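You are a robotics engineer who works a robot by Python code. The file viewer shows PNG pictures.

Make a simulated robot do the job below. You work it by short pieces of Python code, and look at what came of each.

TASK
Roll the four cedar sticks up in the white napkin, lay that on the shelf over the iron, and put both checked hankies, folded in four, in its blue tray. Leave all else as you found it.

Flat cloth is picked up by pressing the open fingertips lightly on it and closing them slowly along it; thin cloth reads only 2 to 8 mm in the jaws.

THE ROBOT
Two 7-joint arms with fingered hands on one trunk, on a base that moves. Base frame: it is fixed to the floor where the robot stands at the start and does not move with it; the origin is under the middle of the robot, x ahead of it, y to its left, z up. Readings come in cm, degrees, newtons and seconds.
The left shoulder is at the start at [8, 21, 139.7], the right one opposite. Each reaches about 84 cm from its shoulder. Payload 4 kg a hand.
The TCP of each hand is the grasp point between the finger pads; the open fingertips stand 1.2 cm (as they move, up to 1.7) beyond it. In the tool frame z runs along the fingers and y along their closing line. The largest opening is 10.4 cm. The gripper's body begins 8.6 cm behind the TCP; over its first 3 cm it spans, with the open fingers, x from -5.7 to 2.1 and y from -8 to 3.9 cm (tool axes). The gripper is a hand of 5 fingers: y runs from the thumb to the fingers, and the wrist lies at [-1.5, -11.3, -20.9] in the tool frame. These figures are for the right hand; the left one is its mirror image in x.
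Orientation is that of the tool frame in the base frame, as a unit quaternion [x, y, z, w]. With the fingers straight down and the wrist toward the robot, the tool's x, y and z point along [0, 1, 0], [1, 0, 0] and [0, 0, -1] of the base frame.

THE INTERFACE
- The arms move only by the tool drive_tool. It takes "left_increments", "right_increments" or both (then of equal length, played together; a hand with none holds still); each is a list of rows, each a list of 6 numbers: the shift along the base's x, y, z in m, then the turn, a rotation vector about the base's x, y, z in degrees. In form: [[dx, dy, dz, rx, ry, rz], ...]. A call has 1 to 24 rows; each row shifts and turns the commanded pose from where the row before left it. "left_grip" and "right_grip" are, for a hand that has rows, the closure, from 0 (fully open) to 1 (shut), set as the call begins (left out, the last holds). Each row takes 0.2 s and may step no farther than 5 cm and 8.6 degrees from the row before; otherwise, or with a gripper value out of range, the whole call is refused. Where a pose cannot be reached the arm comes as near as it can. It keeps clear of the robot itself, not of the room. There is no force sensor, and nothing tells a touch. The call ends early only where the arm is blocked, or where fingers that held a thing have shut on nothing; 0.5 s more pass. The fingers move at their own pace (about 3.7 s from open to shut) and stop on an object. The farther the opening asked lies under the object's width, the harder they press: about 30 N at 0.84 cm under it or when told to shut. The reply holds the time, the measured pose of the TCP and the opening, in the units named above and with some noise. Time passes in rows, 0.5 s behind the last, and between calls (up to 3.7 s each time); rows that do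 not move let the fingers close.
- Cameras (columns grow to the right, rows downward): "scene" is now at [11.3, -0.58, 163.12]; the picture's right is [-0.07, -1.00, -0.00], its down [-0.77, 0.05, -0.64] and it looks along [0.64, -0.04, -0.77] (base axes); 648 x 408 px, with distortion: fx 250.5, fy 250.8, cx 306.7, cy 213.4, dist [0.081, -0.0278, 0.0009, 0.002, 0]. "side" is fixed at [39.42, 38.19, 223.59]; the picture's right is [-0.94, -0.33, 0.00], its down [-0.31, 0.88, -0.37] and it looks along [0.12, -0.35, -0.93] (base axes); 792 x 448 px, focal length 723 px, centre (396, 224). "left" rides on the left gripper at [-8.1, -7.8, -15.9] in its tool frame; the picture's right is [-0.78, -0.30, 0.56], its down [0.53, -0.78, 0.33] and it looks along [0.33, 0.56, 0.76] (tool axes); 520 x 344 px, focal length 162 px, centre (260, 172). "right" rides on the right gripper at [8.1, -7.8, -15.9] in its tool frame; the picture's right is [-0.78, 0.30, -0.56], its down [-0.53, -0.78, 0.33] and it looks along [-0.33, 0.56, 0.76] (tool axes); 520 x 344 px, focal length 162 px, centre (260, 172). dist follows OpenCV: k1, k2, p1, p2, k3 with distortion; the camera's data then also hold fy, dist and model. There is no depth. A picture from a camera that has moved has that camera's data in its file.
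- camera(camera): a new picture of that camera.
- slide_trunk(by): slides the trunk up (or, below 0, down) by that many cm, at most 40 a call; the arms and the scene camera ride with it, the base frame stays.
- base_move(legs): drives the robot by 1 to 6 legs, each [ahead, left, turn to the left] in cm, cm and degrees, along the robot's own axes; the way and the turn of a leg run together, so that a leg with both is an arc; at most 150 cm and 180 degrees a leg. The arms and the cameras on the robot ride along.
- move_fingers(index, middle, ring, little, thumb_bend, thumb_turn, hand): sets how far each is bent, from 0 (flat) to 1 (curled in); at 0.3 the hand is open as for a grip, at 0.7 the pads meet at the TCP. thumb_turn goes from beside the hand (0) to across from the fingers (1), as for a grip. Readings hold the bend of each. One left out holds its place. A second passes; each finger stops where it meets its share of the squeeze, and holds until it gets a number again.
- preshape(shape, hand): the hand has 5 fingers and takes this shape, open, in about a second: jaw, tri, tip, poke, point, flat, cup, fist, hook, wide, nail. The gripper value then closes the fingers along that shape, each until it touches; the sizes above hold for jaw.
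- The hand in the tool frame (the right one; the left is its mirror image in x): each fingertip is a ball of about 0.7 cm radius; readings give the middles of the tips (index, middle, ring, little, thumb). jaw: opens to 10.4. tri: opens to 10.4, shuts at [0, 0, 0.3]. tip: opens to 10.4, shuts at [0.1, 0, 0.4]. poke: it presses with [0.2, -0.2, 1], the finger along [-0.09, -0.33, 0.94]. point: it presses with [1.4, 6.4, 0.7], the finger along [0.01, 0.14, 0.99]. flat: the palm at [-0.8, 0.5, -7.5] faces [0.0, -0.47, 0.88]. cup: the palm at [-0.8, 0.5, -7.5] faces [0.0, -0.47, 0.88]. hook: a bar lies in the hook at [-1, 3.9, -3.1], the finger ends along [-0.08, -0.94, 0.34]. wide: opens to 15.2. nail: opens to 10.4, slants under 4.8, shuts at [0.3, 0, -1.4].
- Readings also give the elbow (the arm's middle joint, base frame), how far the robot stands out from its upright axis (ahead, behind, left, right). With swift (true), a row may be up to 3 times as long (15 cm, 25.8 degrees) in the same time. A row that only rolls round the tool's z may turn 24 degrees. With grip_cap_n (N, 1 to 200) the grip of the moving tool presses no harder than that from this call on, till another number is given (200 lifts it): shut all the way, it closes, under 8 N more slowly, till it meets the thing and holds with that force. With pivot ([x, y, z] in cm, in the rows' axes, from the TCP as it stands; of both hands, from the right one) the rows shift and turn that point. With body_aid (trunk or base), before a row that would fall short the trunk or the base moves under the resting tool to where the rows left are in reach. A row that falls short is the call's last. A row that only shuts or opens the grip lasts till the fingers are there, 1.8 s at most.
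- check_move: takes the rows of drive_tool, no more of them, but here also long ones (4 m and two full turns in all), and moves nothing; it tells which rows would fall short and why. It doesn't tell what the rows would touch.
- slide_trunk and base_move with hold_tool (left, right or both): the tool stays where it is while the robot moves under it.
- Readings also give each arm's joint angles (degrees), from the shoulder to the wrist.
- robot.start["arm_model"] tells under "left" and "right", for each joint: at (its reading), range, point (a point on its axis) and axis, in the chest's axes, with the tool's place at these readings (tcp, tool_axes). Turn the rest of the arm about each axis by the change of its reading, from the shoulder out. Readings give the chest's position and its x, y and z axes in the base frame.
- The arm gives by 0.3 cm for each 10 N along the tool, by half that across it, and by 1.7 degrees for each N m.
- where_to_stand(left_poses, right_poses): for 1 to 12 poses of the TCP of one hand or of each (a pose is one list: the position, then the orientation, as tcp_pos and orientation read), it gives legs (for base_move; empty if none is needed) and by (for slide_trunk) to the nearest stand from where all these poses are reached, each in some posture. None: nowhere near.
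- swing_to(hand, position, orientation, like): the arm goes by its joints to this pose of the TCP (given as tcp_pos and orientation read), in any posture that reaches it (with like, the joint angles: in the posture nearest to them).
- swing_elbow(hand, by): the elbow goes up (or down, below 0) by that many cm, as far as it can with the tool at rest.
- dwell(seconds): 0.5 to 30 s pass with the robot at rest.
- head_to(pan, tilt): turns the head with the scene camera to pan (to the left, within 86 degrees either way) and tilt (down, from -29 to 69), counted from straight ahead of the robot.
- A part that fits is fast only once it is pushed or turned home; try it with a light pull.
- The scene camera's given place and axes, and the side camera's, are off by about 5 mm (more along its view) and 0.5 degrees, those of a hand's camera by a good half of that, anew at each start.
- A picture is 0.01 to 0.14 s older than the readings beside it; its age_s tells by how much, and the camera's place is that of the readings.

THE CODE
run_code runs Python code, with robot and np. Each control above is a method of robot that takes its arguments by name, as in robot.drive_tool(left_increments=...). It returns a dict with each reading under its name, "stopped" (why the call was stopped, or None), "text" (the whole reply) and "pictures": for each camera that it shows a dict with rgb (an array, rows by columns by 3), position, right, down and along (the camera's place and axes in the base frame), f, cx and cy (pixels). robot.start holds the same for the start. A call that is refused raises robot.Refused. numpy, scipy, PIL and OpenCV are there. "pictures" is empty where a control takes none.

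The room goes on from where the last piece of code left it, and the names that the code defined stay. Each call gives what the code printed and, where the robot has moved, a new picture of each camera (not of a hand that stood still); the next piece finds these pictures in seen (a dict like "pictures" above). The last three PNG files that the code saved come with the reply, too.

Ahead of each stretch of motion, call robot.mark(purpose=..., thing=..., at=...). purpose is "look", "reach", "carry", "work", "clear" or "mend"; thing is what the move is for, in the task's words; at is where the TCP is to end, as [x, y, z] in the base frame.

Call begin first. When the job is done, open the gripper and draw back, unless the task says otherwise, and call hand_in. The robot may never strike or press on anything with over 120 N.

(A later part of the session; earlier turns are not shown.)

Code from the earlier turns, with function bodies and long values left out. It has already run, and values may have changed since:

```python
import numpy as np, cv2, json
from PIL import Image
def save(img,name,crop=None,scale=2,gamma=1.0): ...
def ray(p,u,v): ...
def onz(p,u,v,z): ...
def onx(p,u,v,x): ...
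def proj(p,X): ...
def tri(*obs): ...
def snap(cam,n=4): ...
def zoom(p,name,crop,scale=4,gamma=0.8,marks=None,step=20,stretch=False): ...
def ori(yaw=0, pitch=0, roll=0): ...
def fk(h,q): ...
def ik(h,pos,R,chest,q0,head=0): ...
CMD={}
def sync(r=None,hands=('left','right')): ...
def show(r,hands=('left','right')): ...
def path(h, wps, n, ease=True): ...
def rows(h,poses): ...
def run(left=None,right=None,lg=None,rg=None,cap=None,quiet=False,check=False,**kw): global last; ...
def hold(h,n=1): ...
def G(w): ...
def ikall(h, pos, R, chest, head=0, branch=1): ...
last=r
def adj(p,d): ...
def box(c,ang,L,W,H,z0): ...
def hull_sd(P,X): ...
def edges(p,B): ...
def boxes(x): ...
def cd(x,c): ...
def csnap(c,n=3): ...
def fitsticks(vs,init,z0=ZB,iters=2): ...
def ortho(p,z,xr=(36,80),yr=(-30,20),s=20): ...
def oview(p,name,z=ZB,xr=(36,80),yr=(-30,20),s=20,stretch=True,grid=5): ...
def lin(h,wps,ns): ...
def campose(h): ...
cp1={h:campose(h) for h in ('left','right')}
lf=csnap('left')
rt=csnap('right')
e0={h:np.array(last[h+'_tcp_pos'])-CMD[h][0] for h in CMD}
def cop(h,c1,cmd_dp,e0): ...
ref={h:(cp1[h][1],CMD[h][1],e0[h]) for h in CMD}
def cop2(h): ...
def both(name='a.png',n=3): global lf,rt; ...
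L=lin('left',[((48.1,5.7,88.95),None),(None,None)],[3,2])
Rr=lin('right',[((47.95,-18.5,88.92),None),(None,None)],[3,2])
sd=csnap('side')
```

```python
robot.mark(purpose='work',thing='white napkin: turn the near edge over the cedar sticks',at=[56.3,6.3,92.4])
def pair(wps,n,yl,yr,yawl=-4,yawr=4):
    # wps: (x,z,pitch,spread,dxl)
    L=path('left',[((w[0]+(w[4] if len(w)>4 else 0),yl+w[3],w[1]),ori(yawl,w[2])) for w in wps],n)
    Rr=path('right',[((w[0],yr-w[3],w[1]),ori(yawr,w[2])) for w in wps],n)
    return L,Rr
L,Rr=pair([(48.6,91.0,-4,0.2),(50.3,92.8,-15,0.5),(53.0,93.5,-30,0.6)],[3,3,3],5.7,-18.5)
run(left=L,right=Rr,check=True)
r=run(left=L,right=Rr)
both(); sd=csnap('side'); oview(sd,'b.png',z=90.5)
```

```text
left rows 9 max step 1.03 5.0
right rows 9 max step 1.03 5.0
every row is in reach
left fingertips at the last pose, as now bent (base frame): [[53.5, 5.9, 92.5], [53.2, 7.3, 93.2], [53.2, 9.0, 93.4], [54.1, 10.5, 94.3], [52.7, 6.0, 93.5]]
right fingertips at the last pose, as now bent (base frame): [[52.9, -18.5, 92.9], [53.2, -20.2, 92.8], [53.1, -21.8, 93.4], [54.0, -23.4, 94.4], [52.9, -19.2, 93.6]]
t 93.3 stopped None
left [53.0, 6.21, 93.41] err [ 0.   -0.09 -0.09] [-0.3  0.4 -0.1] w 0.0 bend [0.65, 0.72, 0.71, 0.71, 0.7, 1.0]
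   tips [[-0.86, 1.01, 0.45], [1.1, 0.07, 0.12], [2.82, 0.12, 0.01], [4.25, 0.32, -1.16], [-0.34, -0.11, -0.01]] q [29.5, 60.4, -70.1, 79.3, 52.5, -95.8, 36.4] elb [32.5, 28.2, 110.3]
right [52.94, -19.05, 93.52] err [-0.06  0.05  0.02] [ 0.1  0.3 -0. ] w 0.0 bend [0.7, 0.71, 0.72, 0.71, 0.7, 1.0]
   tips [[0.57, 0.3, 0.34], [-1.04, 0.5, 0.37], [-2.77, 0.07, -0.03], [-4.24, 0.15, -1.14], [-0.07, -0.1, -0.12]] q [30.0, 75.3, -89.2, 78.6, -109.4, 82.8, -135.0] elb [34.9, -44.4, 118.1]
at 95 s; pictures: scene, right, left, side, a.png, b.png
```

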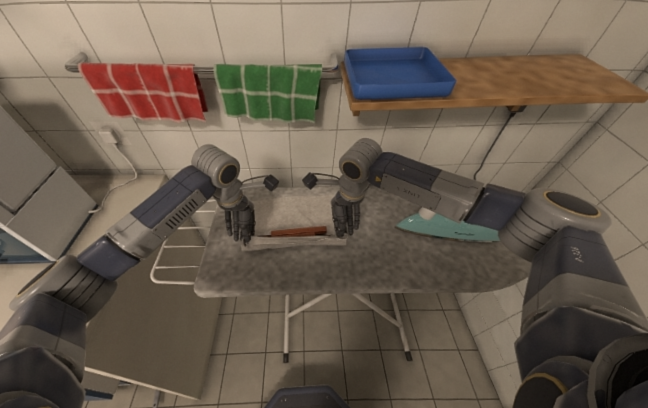

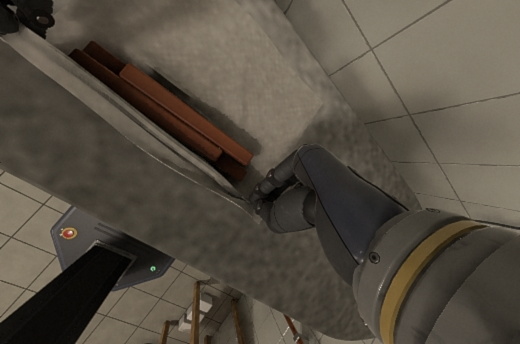

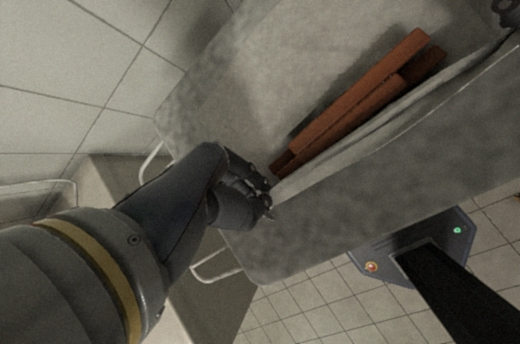

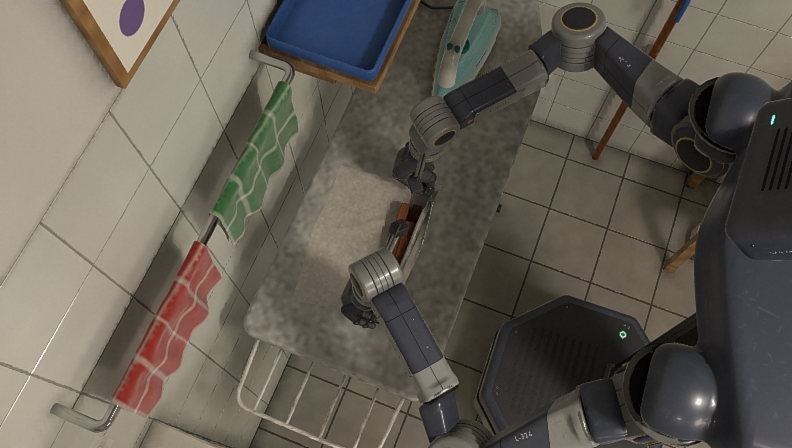

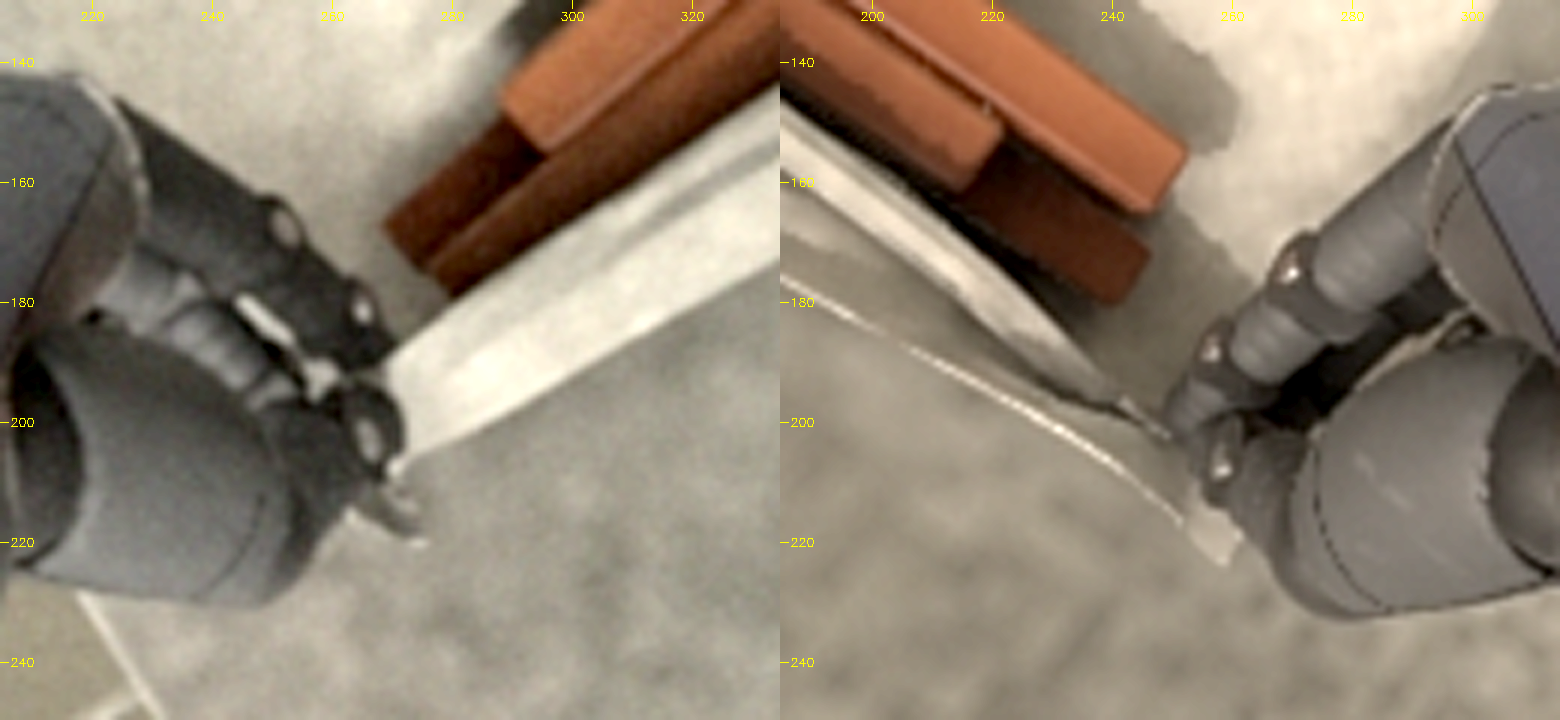

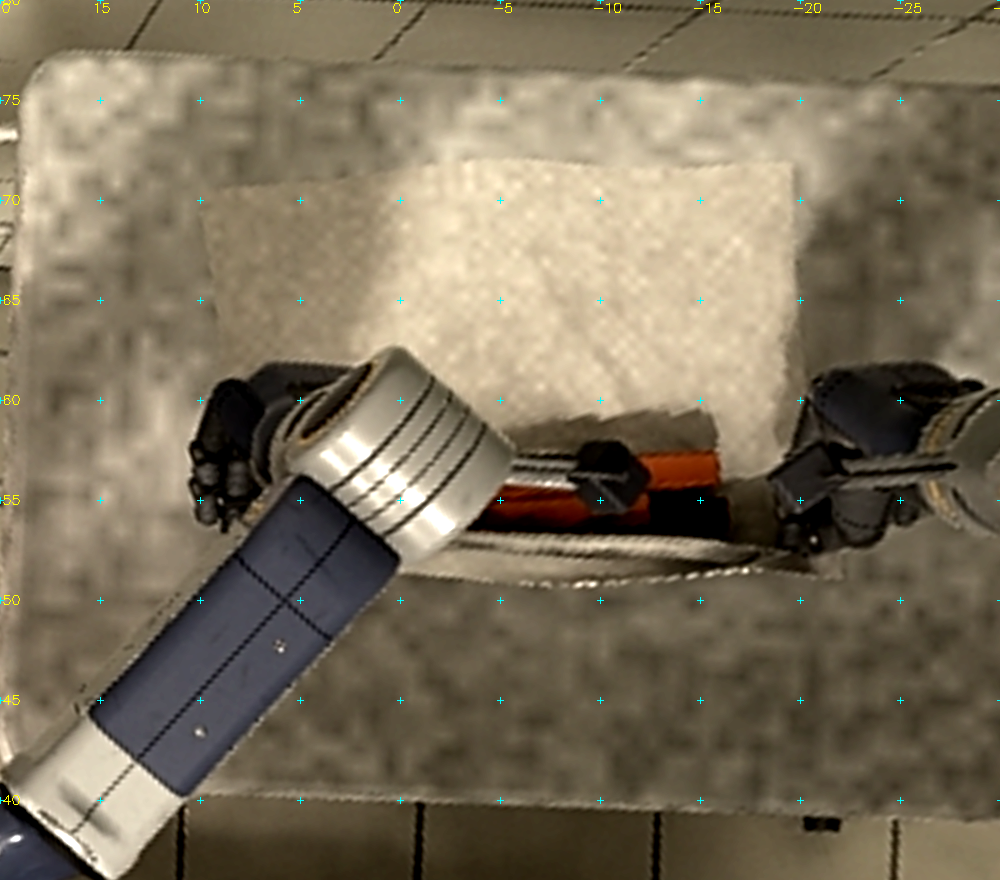

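```python
L,Rr=pair([(55.5,93.0,-35,0.7),(57.4,91.7,-38,0.7,-0.2)],[3,3],5.7,-18.5)
r=run(left=L,right=Rr)
both(); sd=csnap('side'); oview(sd,'b.png',z=90.5)
sc=csnap('scene'); zoom(sc,'c.png',(215,90,415,290),5,stretch=True)
```

```text
t 96.4 stopped None
left [57.13, 6.2, 91.69] err [-0.07 -0.2  -0.01] [-0.3  0.1 -0. ] w 0.0 bend [0.65, 0.72, 0.72, 0.72, 0.71, 1.0]
   tips [[-0.88, 0.93, 0.53], [1.1, 0.07, 0.12], [2.83, 0.01, -0.05], [4.31, 0.22, -1.17], [-0.34, -0.11, -0.01]] q [18.7, 65.3, -66.6, 55.4, 57.2, -94.1, 26.8] elb [35.9, 24.2, 112.51]
right [57.3, -19.16, 91.69] err [-0.1   0.04 -0.01] [ 0.2  0.1 -0.1] w 0.0 bend [0.7, 0.71, 0.72, 0.71, 0.7, 1.0]
   tips [[0.57, 0.3, 0.34], [-1.04, 0.5, 0.37], [-2.77, 0.07, -0.03], [-4.24, 0.15, -1.14], [-0.07, -0.1, -0.12]] q [18.6, 75.6, -87.2, 53.7, -102.6, 84.4, -148.7] elb [37.7, -39.3, 118.2]
at 98 s; pictures: scene, right, left, side, a.png, b.png, c.png
```

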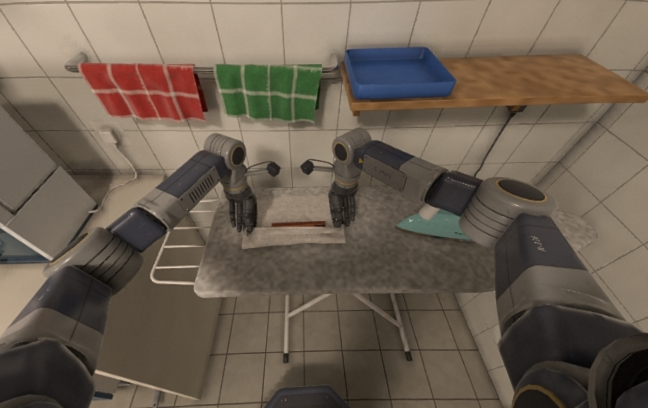

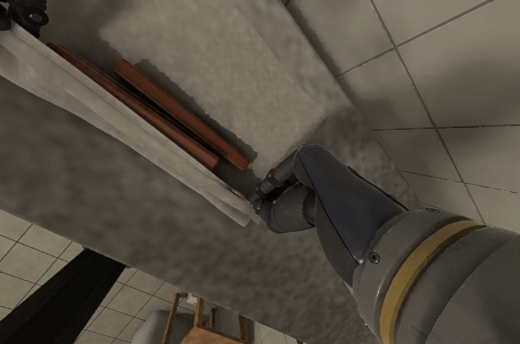

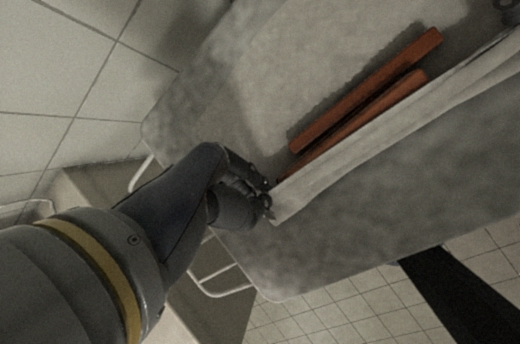

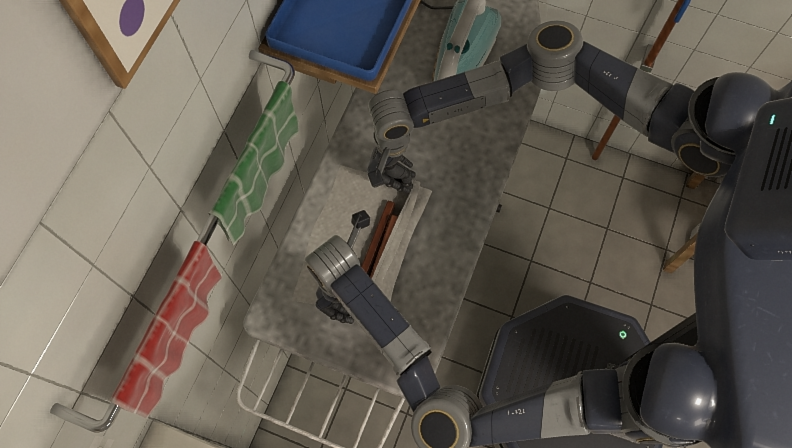

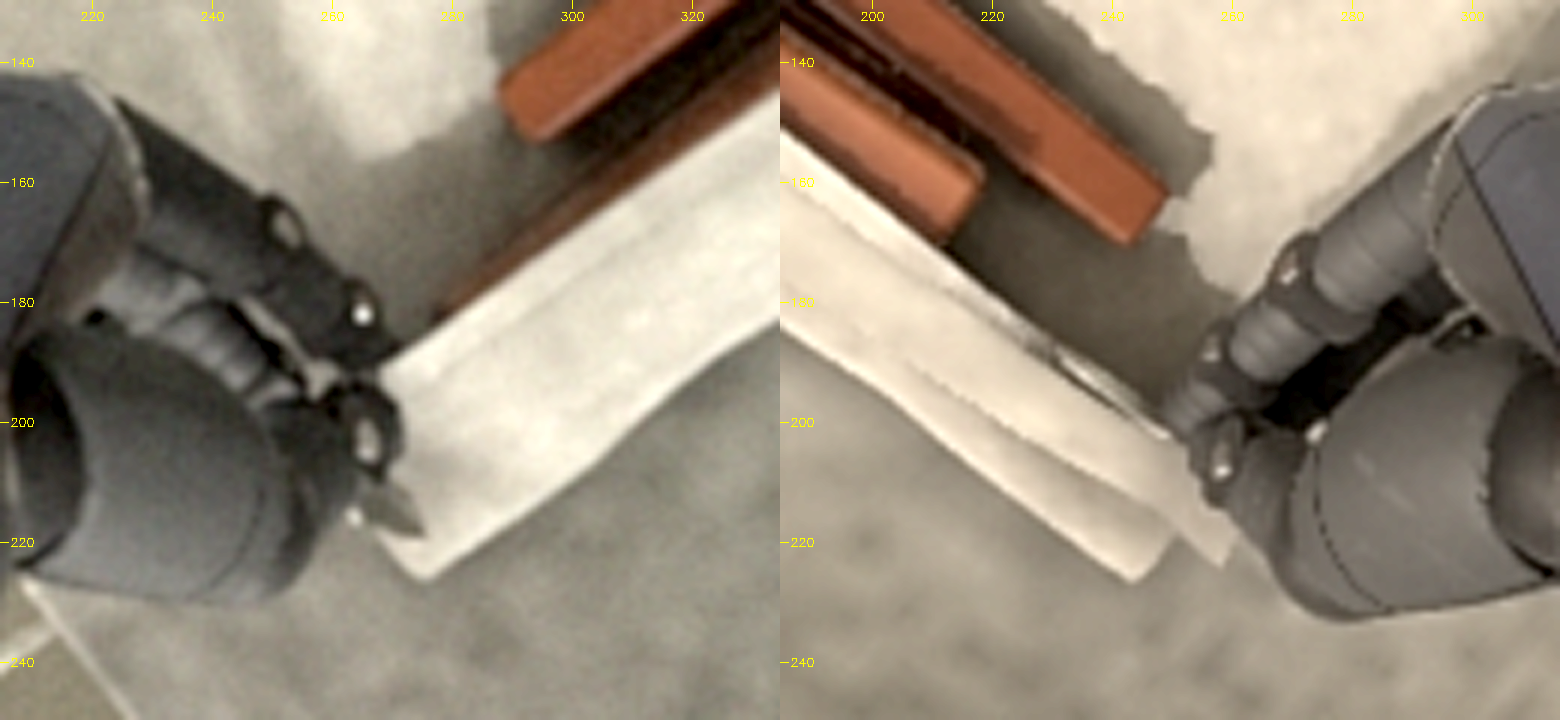

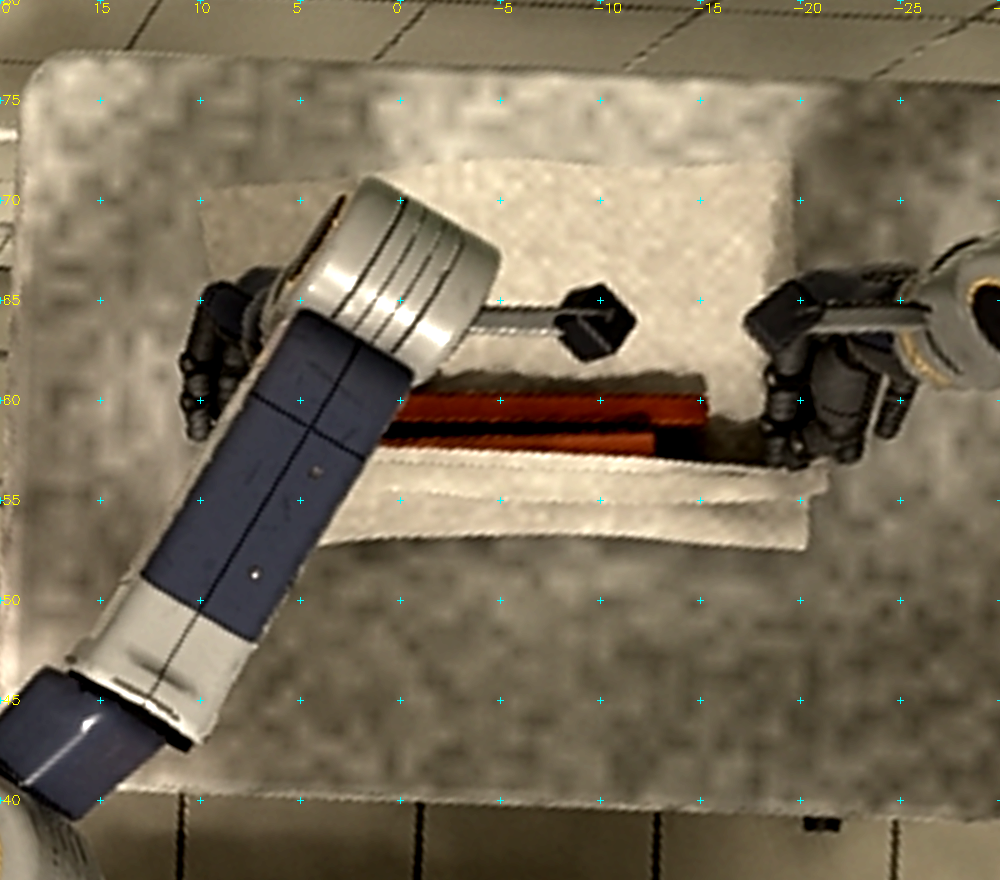

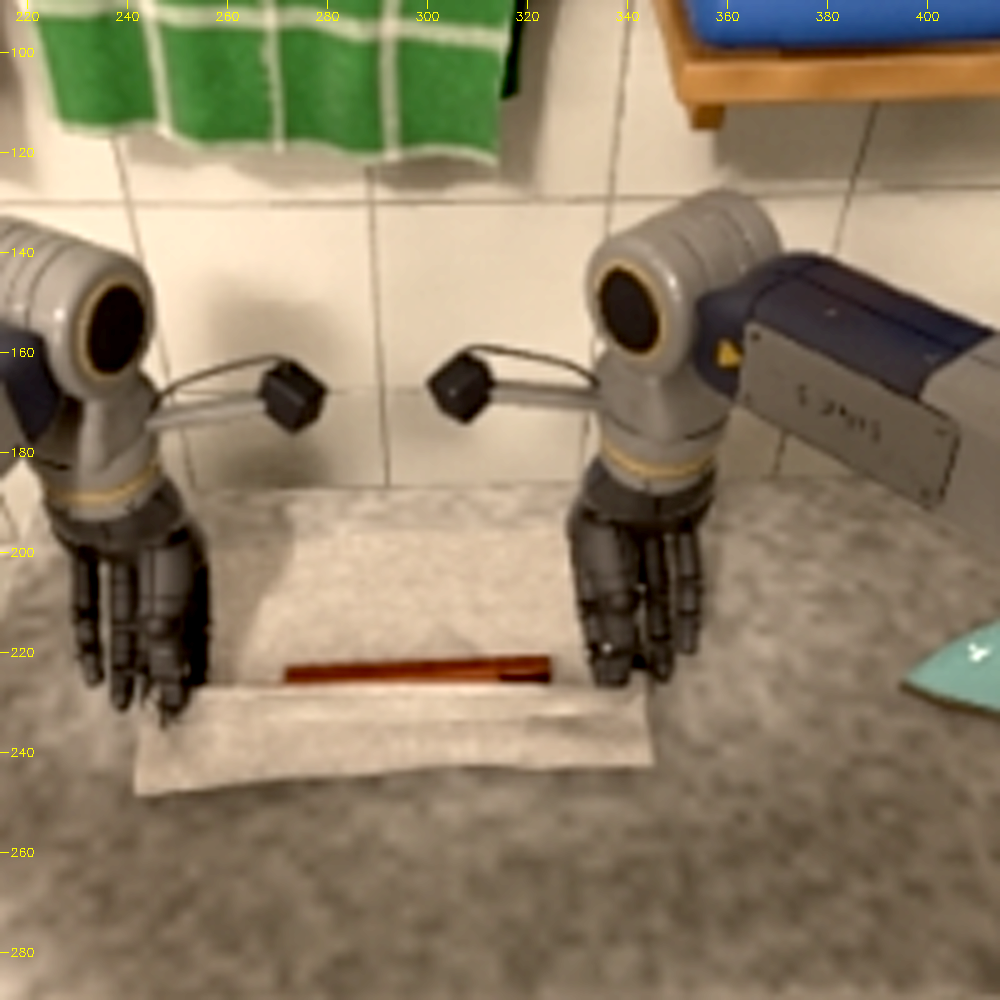

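```python
zoom(lf,'a.png',(240,0,520,240),5,stretch=True,gamma=0.6); zoom(rt,'b.png',(0,0,290,240),5,stretch=True,gamma=0.6)
```

```text
at 98 s; pictures: a.png, b.png
```

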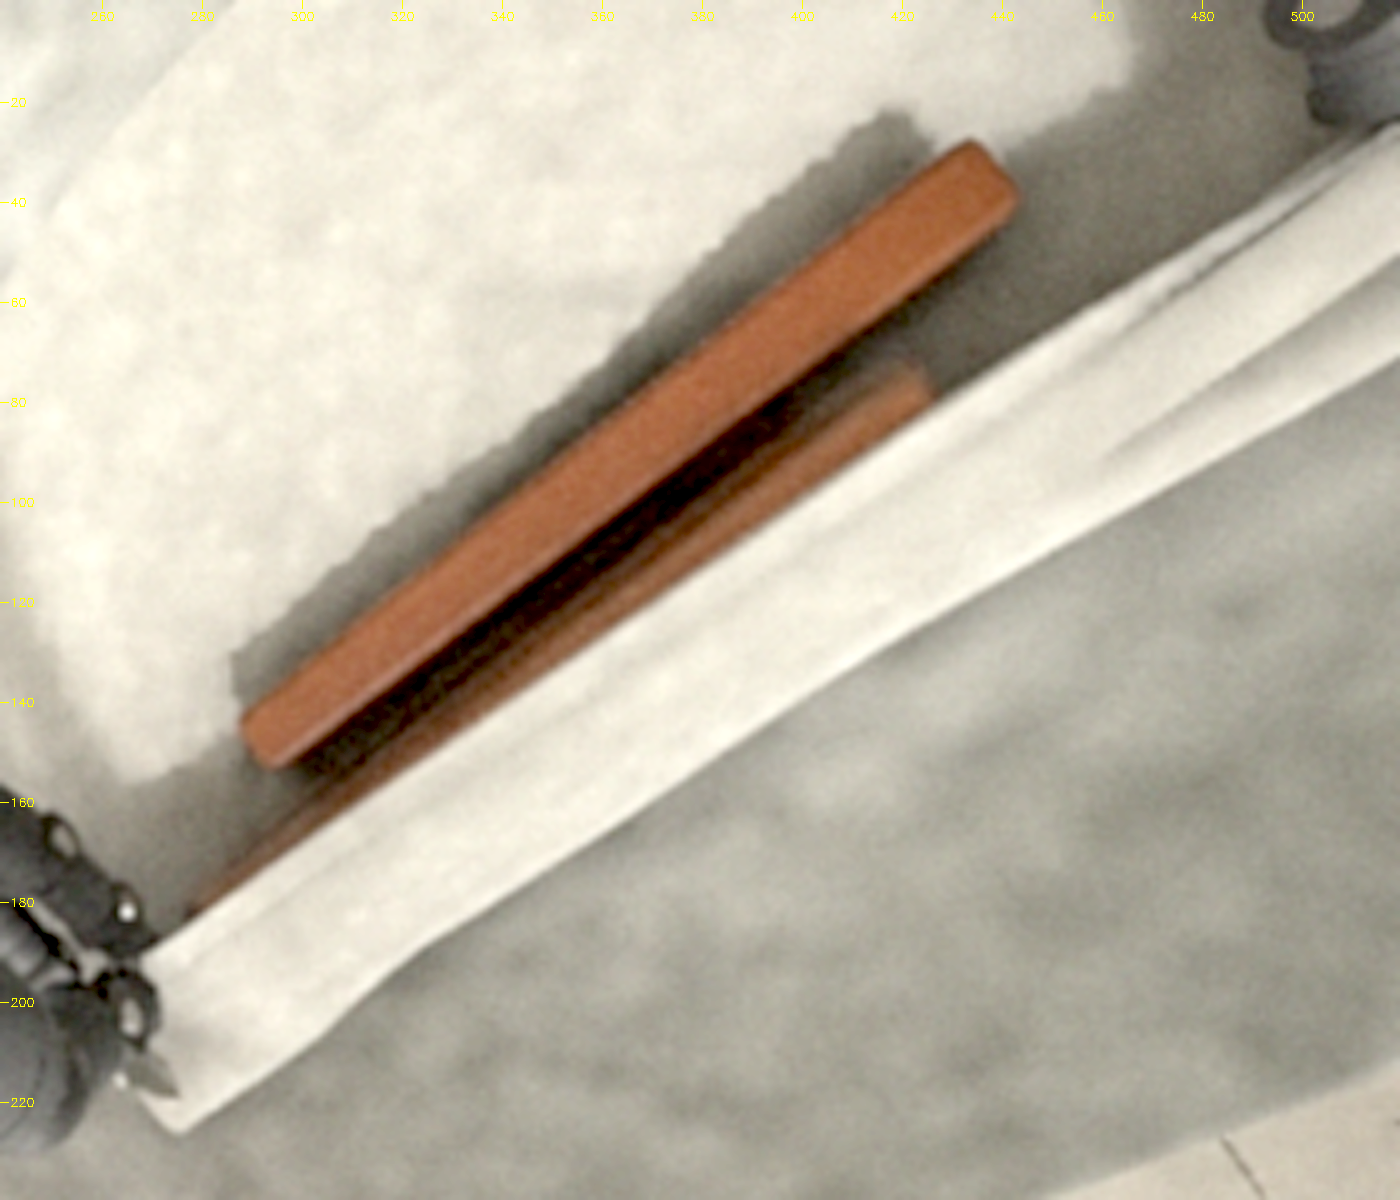

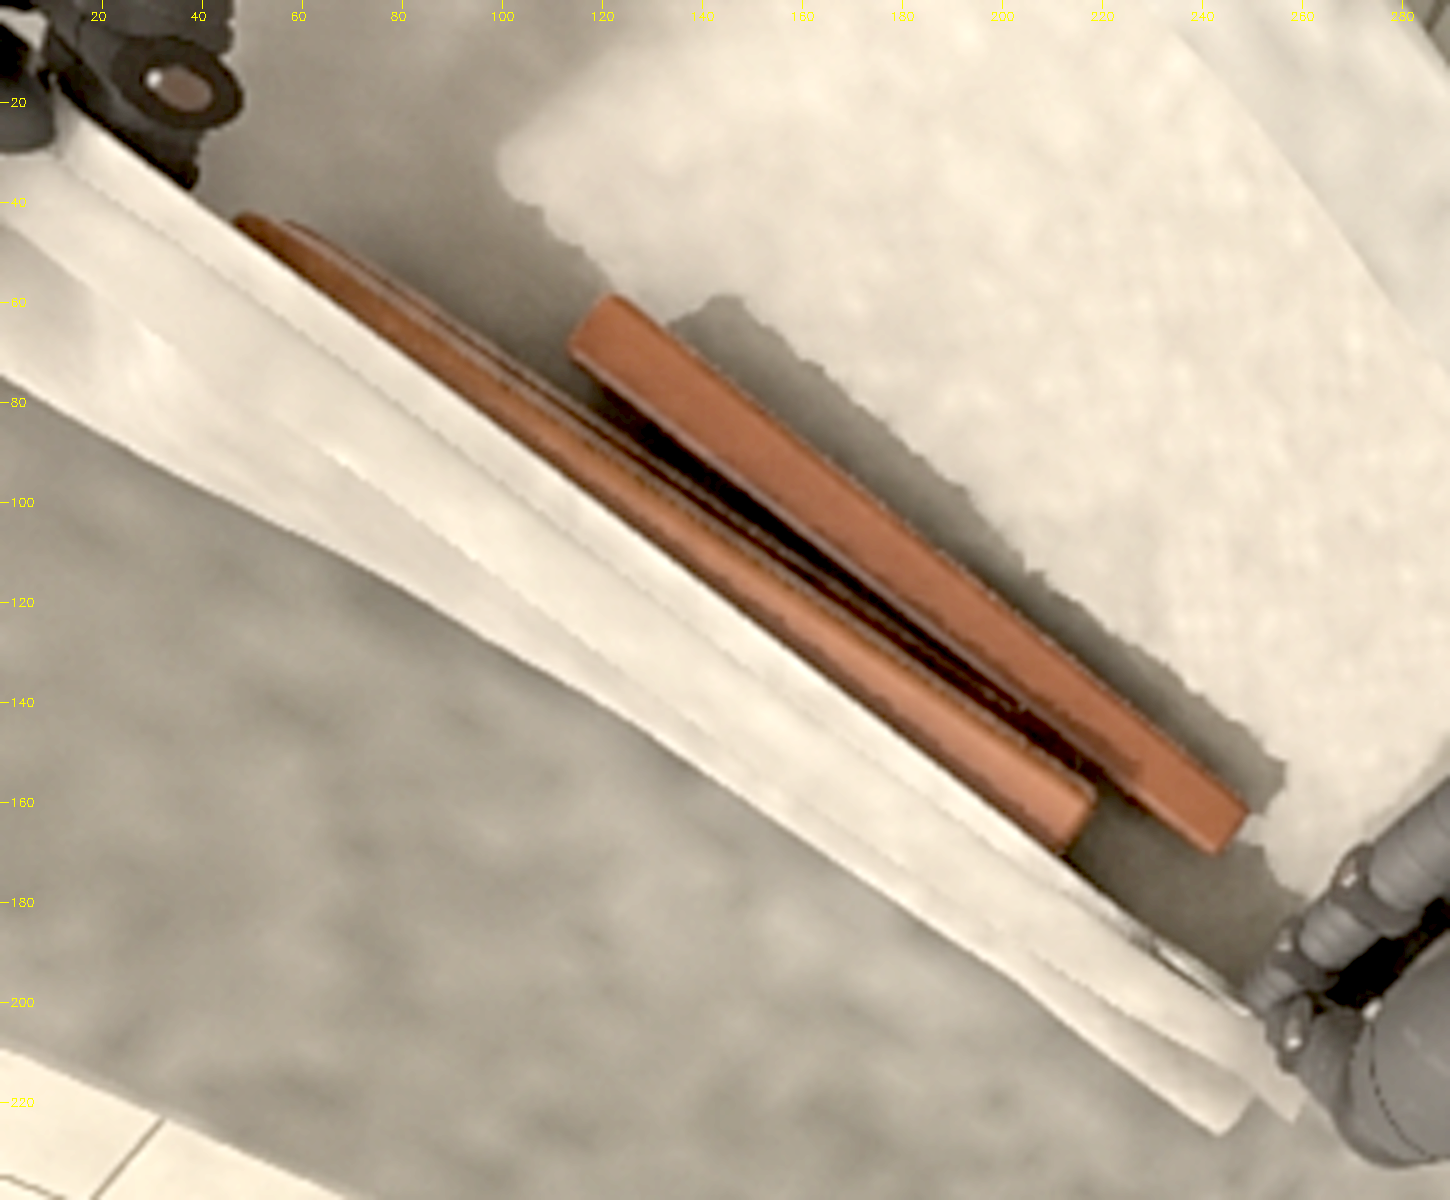

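```python
print('D right far',tri((lf,434,27),(rt,249.5,162)))
print('D right near',tri((lf,443.5,37.5),(rt,242.5,170.5)))
print('D left far',tri((lf,287.3,143.5),(rt,122,58)))
print('D left near',tri((lf,293,152),(rt,113,68)))
print('C right far',tri((lf,421,72),(rt,218,159)))
print('fold R',tri((rt,243,226),(sd,432,189)))
for uv in [(275,226),(325,188)]: print(onz(lf,*uv,89),onz(lf,*uv,90.5))
for uv in [(50,42),(58,43)]: print(onz(rt,*uv,89.5),onz(rt,*uv,90.5))
```

```text
D right far (array([ 60.27, -16.  ,  89.17]), [0.08, 0.08])
D right near (array([ 58.96, -15.93,  89.34]), [0.01, 0.01])
D left far (array([6.050e+01, 1.000e-02, 8.928e+01]), [0.01, 0.01])
D left near (array([59.25,  0.13, 89.18]), [0.03, 0.03])
C right far (array([ 58.17, -12.56,  90.74]), [0.25, 0.25])
fold R (array([ 52.75, -21.24,  88.82]), [0.1, 0.1])
[52.79315717  8.35649864 89.        ] [53.33573963  7.58597    90.5       ]
[53.44879316 -0.11215539 89.        ] [53.94253925 -0.25187912 90.5       ]
[57.72061751  4.20957711 89.5       ] [57.85575053  3.44755311 90.5       ]
[58.05702621  3.79760819 89.5       ] [58.17521008  3.05634028 90.5       ]
at 98 s; pictures: none, as the robot has not moved
```

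```python
robot.mark(purpose='work',thing='white napkin: roll its edge over the cedar sticks',at=[61.2,6.4,92.2])
L,Rr=pair([(59.0,92.5,-33,0.7,-0.1),(61.2,92.2,-27,0.7,0)],[3,4],5.7,-18.5)
r=run(left=L,right=Rr)
def look2(name='a.png',gamma=0.7,n=3):
    global lf,rt
    lf=csnap('left',n); rt=csnap('right',n)
    zoom(lf,'_l.png',(220,0,520,270),3,stretch=True,gamma=gamma); zoom(rt,'_r.png',(0,0,300,270),3,stretch=True,gamma=gamma)
    Image.fromarray(np.hstack([np.array(Image.open('_l.png')),np.array(Image.open('_r.png'))])).save(name)
    import os; os.remove('_l.png'); os.remove('_r.png')
look2(); sd=csnap('side'); oview(sd,'b.png',z=90)
```

```text
t 99.5 stopped None
left [61.1, 6.22, 92.16] err [-0.1  -0.18 -0.04] [ 0.   0.2 -0. ] w 0.0 bend [0.65, 0.72, 0.72, 0.72, 0.71, 1.0]
   tips [[-0.86, 1.14, 0.49], [1.1, 0.07, 0.12], [2.83, 0.01, -0.05], [4.31, 0.22, -1.17], [-0.42, 0.02, -0.03]] q [20.2, 65.9, -67.7, 58.0, 53.1, -85.6, 27.9] elb [35.8, 24.9, 112.8]
right [61.12, -19.18, 92.18] err [-0.08  0.02 -0.02] [ 0.1  0.2 -0. ] w 0.0 bend [0.7, 0.71, 0.72, 0.71, 0.7, 1.0]
   tips [[0.57, 0.3, 0.34], [-1.04, 0.5, 0.37], [-2.77, 0.07, -0.03], [-4.24, 0.15, -1.14], [-0.07, -0.1, -0.12]] q [20.4, 76.5, -87.9, 56.9, -107.9, 76.0, -146.4] elb [37.5, -40.2, 118.7]
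at 101 s; pictures: scene, right, left, side, a.png, b.png
```

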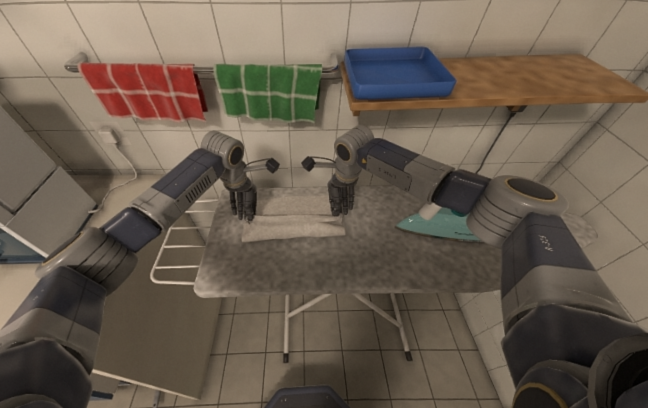

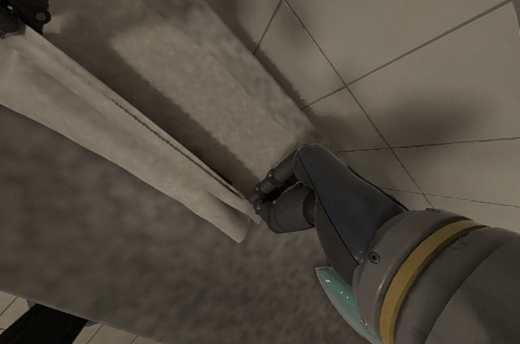

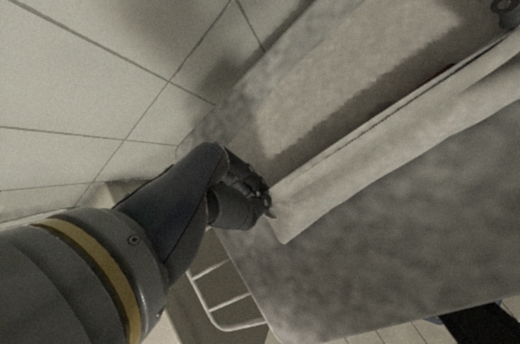

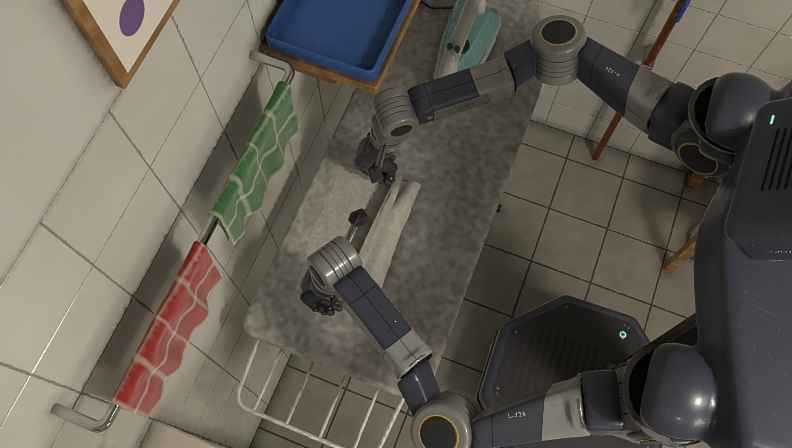

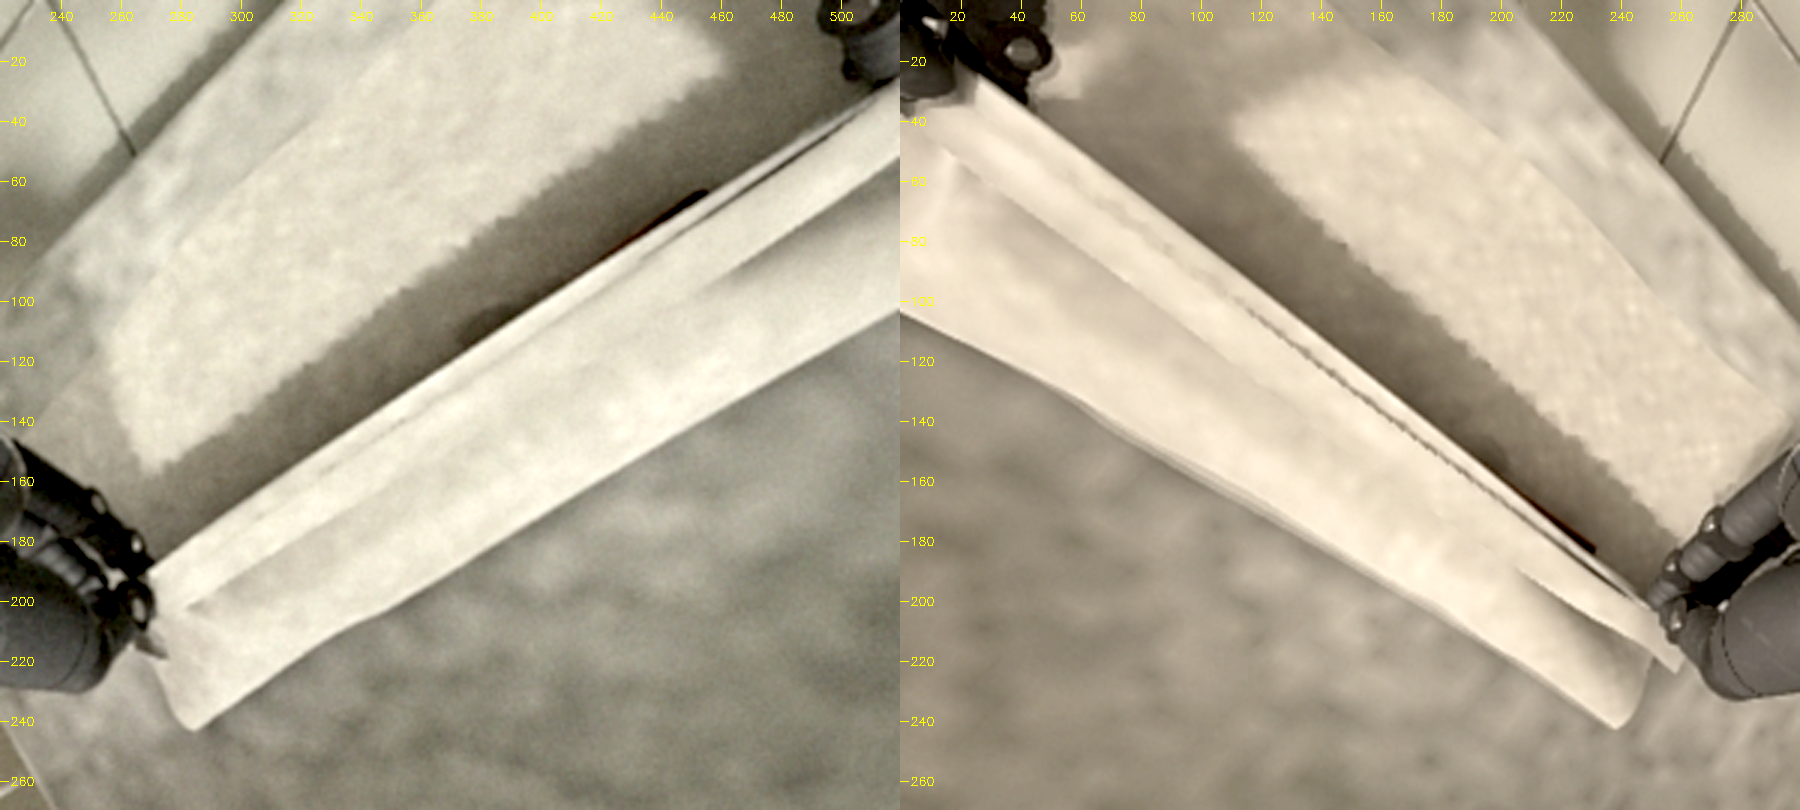

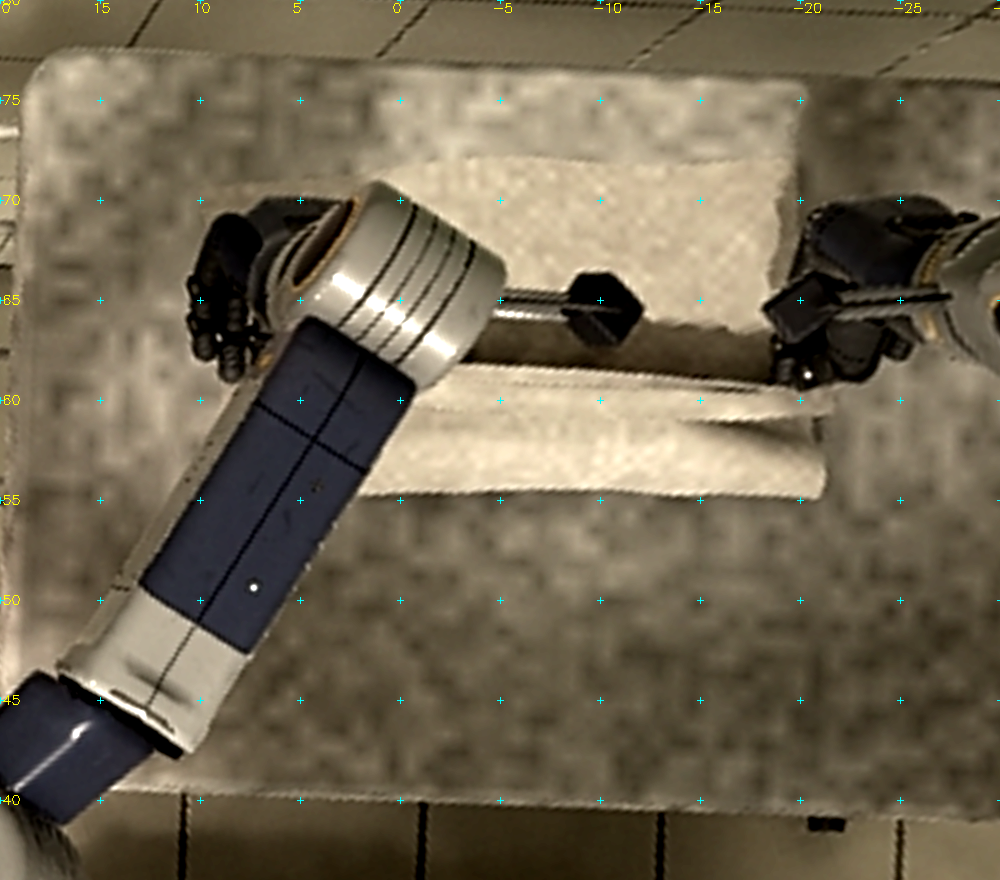

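```python
L,Rr=pair([(61.5,91.3,-27,0.6,0)],[2],5.7,-18.5)
r=run(left=L,right=Rr,quiet=True)
robot.mark(purpose='clear',thing='near edge of the white napkin',at=[65,6.2,91.5])
L,Rr=pair([(63.0,90.9,-24,0.6,0),(65.5,91.3,-14,0.5,0)],[5,4],5.7,-18.5)
r=run(left=L,right=Rr,lg=G(3.6),rg=G(3.6))
look2(); sd=csnap('side'); oview(sd,'b.png',z=89.5)
sc=csnap('scene'); zoom(sc,'c.png',(215,170,375,270),7,stretch=True)
```

```text
t 104.8 stopped None
left [65.39, 6.1, 91.23] err [-0.11 -0.1  -0.07] [ 0.1  0.1 -0.1] w 3.59 bend [0.56, 0.56, 0.56, 0.56, 0.57, 1.0]
   tips [[-0.59, 2.51, 0.38], [1.14, 2.45, 0.39], [2.73, 2.51, 0.07], [4.16, 2.82, -1.28], [-0.03, -2.62, 0.27]] q [22.1, 63.7, -69.7, 60.3, 45.9, -72.8, 30.1] elb [35.0, 25.6, 111.9]
right [65.44, -19.04, 91.33] err [-0.06 -0.04  0.03] [ 0.1  0.1 -0.2] w 3.56 bend [0.56, 0.56, 0.56, 0.56, 0.57, 1.0]
   tips [[0.55, 2.52, 0.36], [-1.07, 2.46, 0.38], [-2.73, 2.61, -0.03], [-4.29, 2.77, -1.13], [-0.03, -2.56, 0.35]] q [22.0, 74.6, -89.1, 59.2, -117.7, 64.1, -142.0] elb [36.9, -40.8, 117.8]
at 105 s; pictures: scene, right, left, side, a.png, b.png, c.png
```

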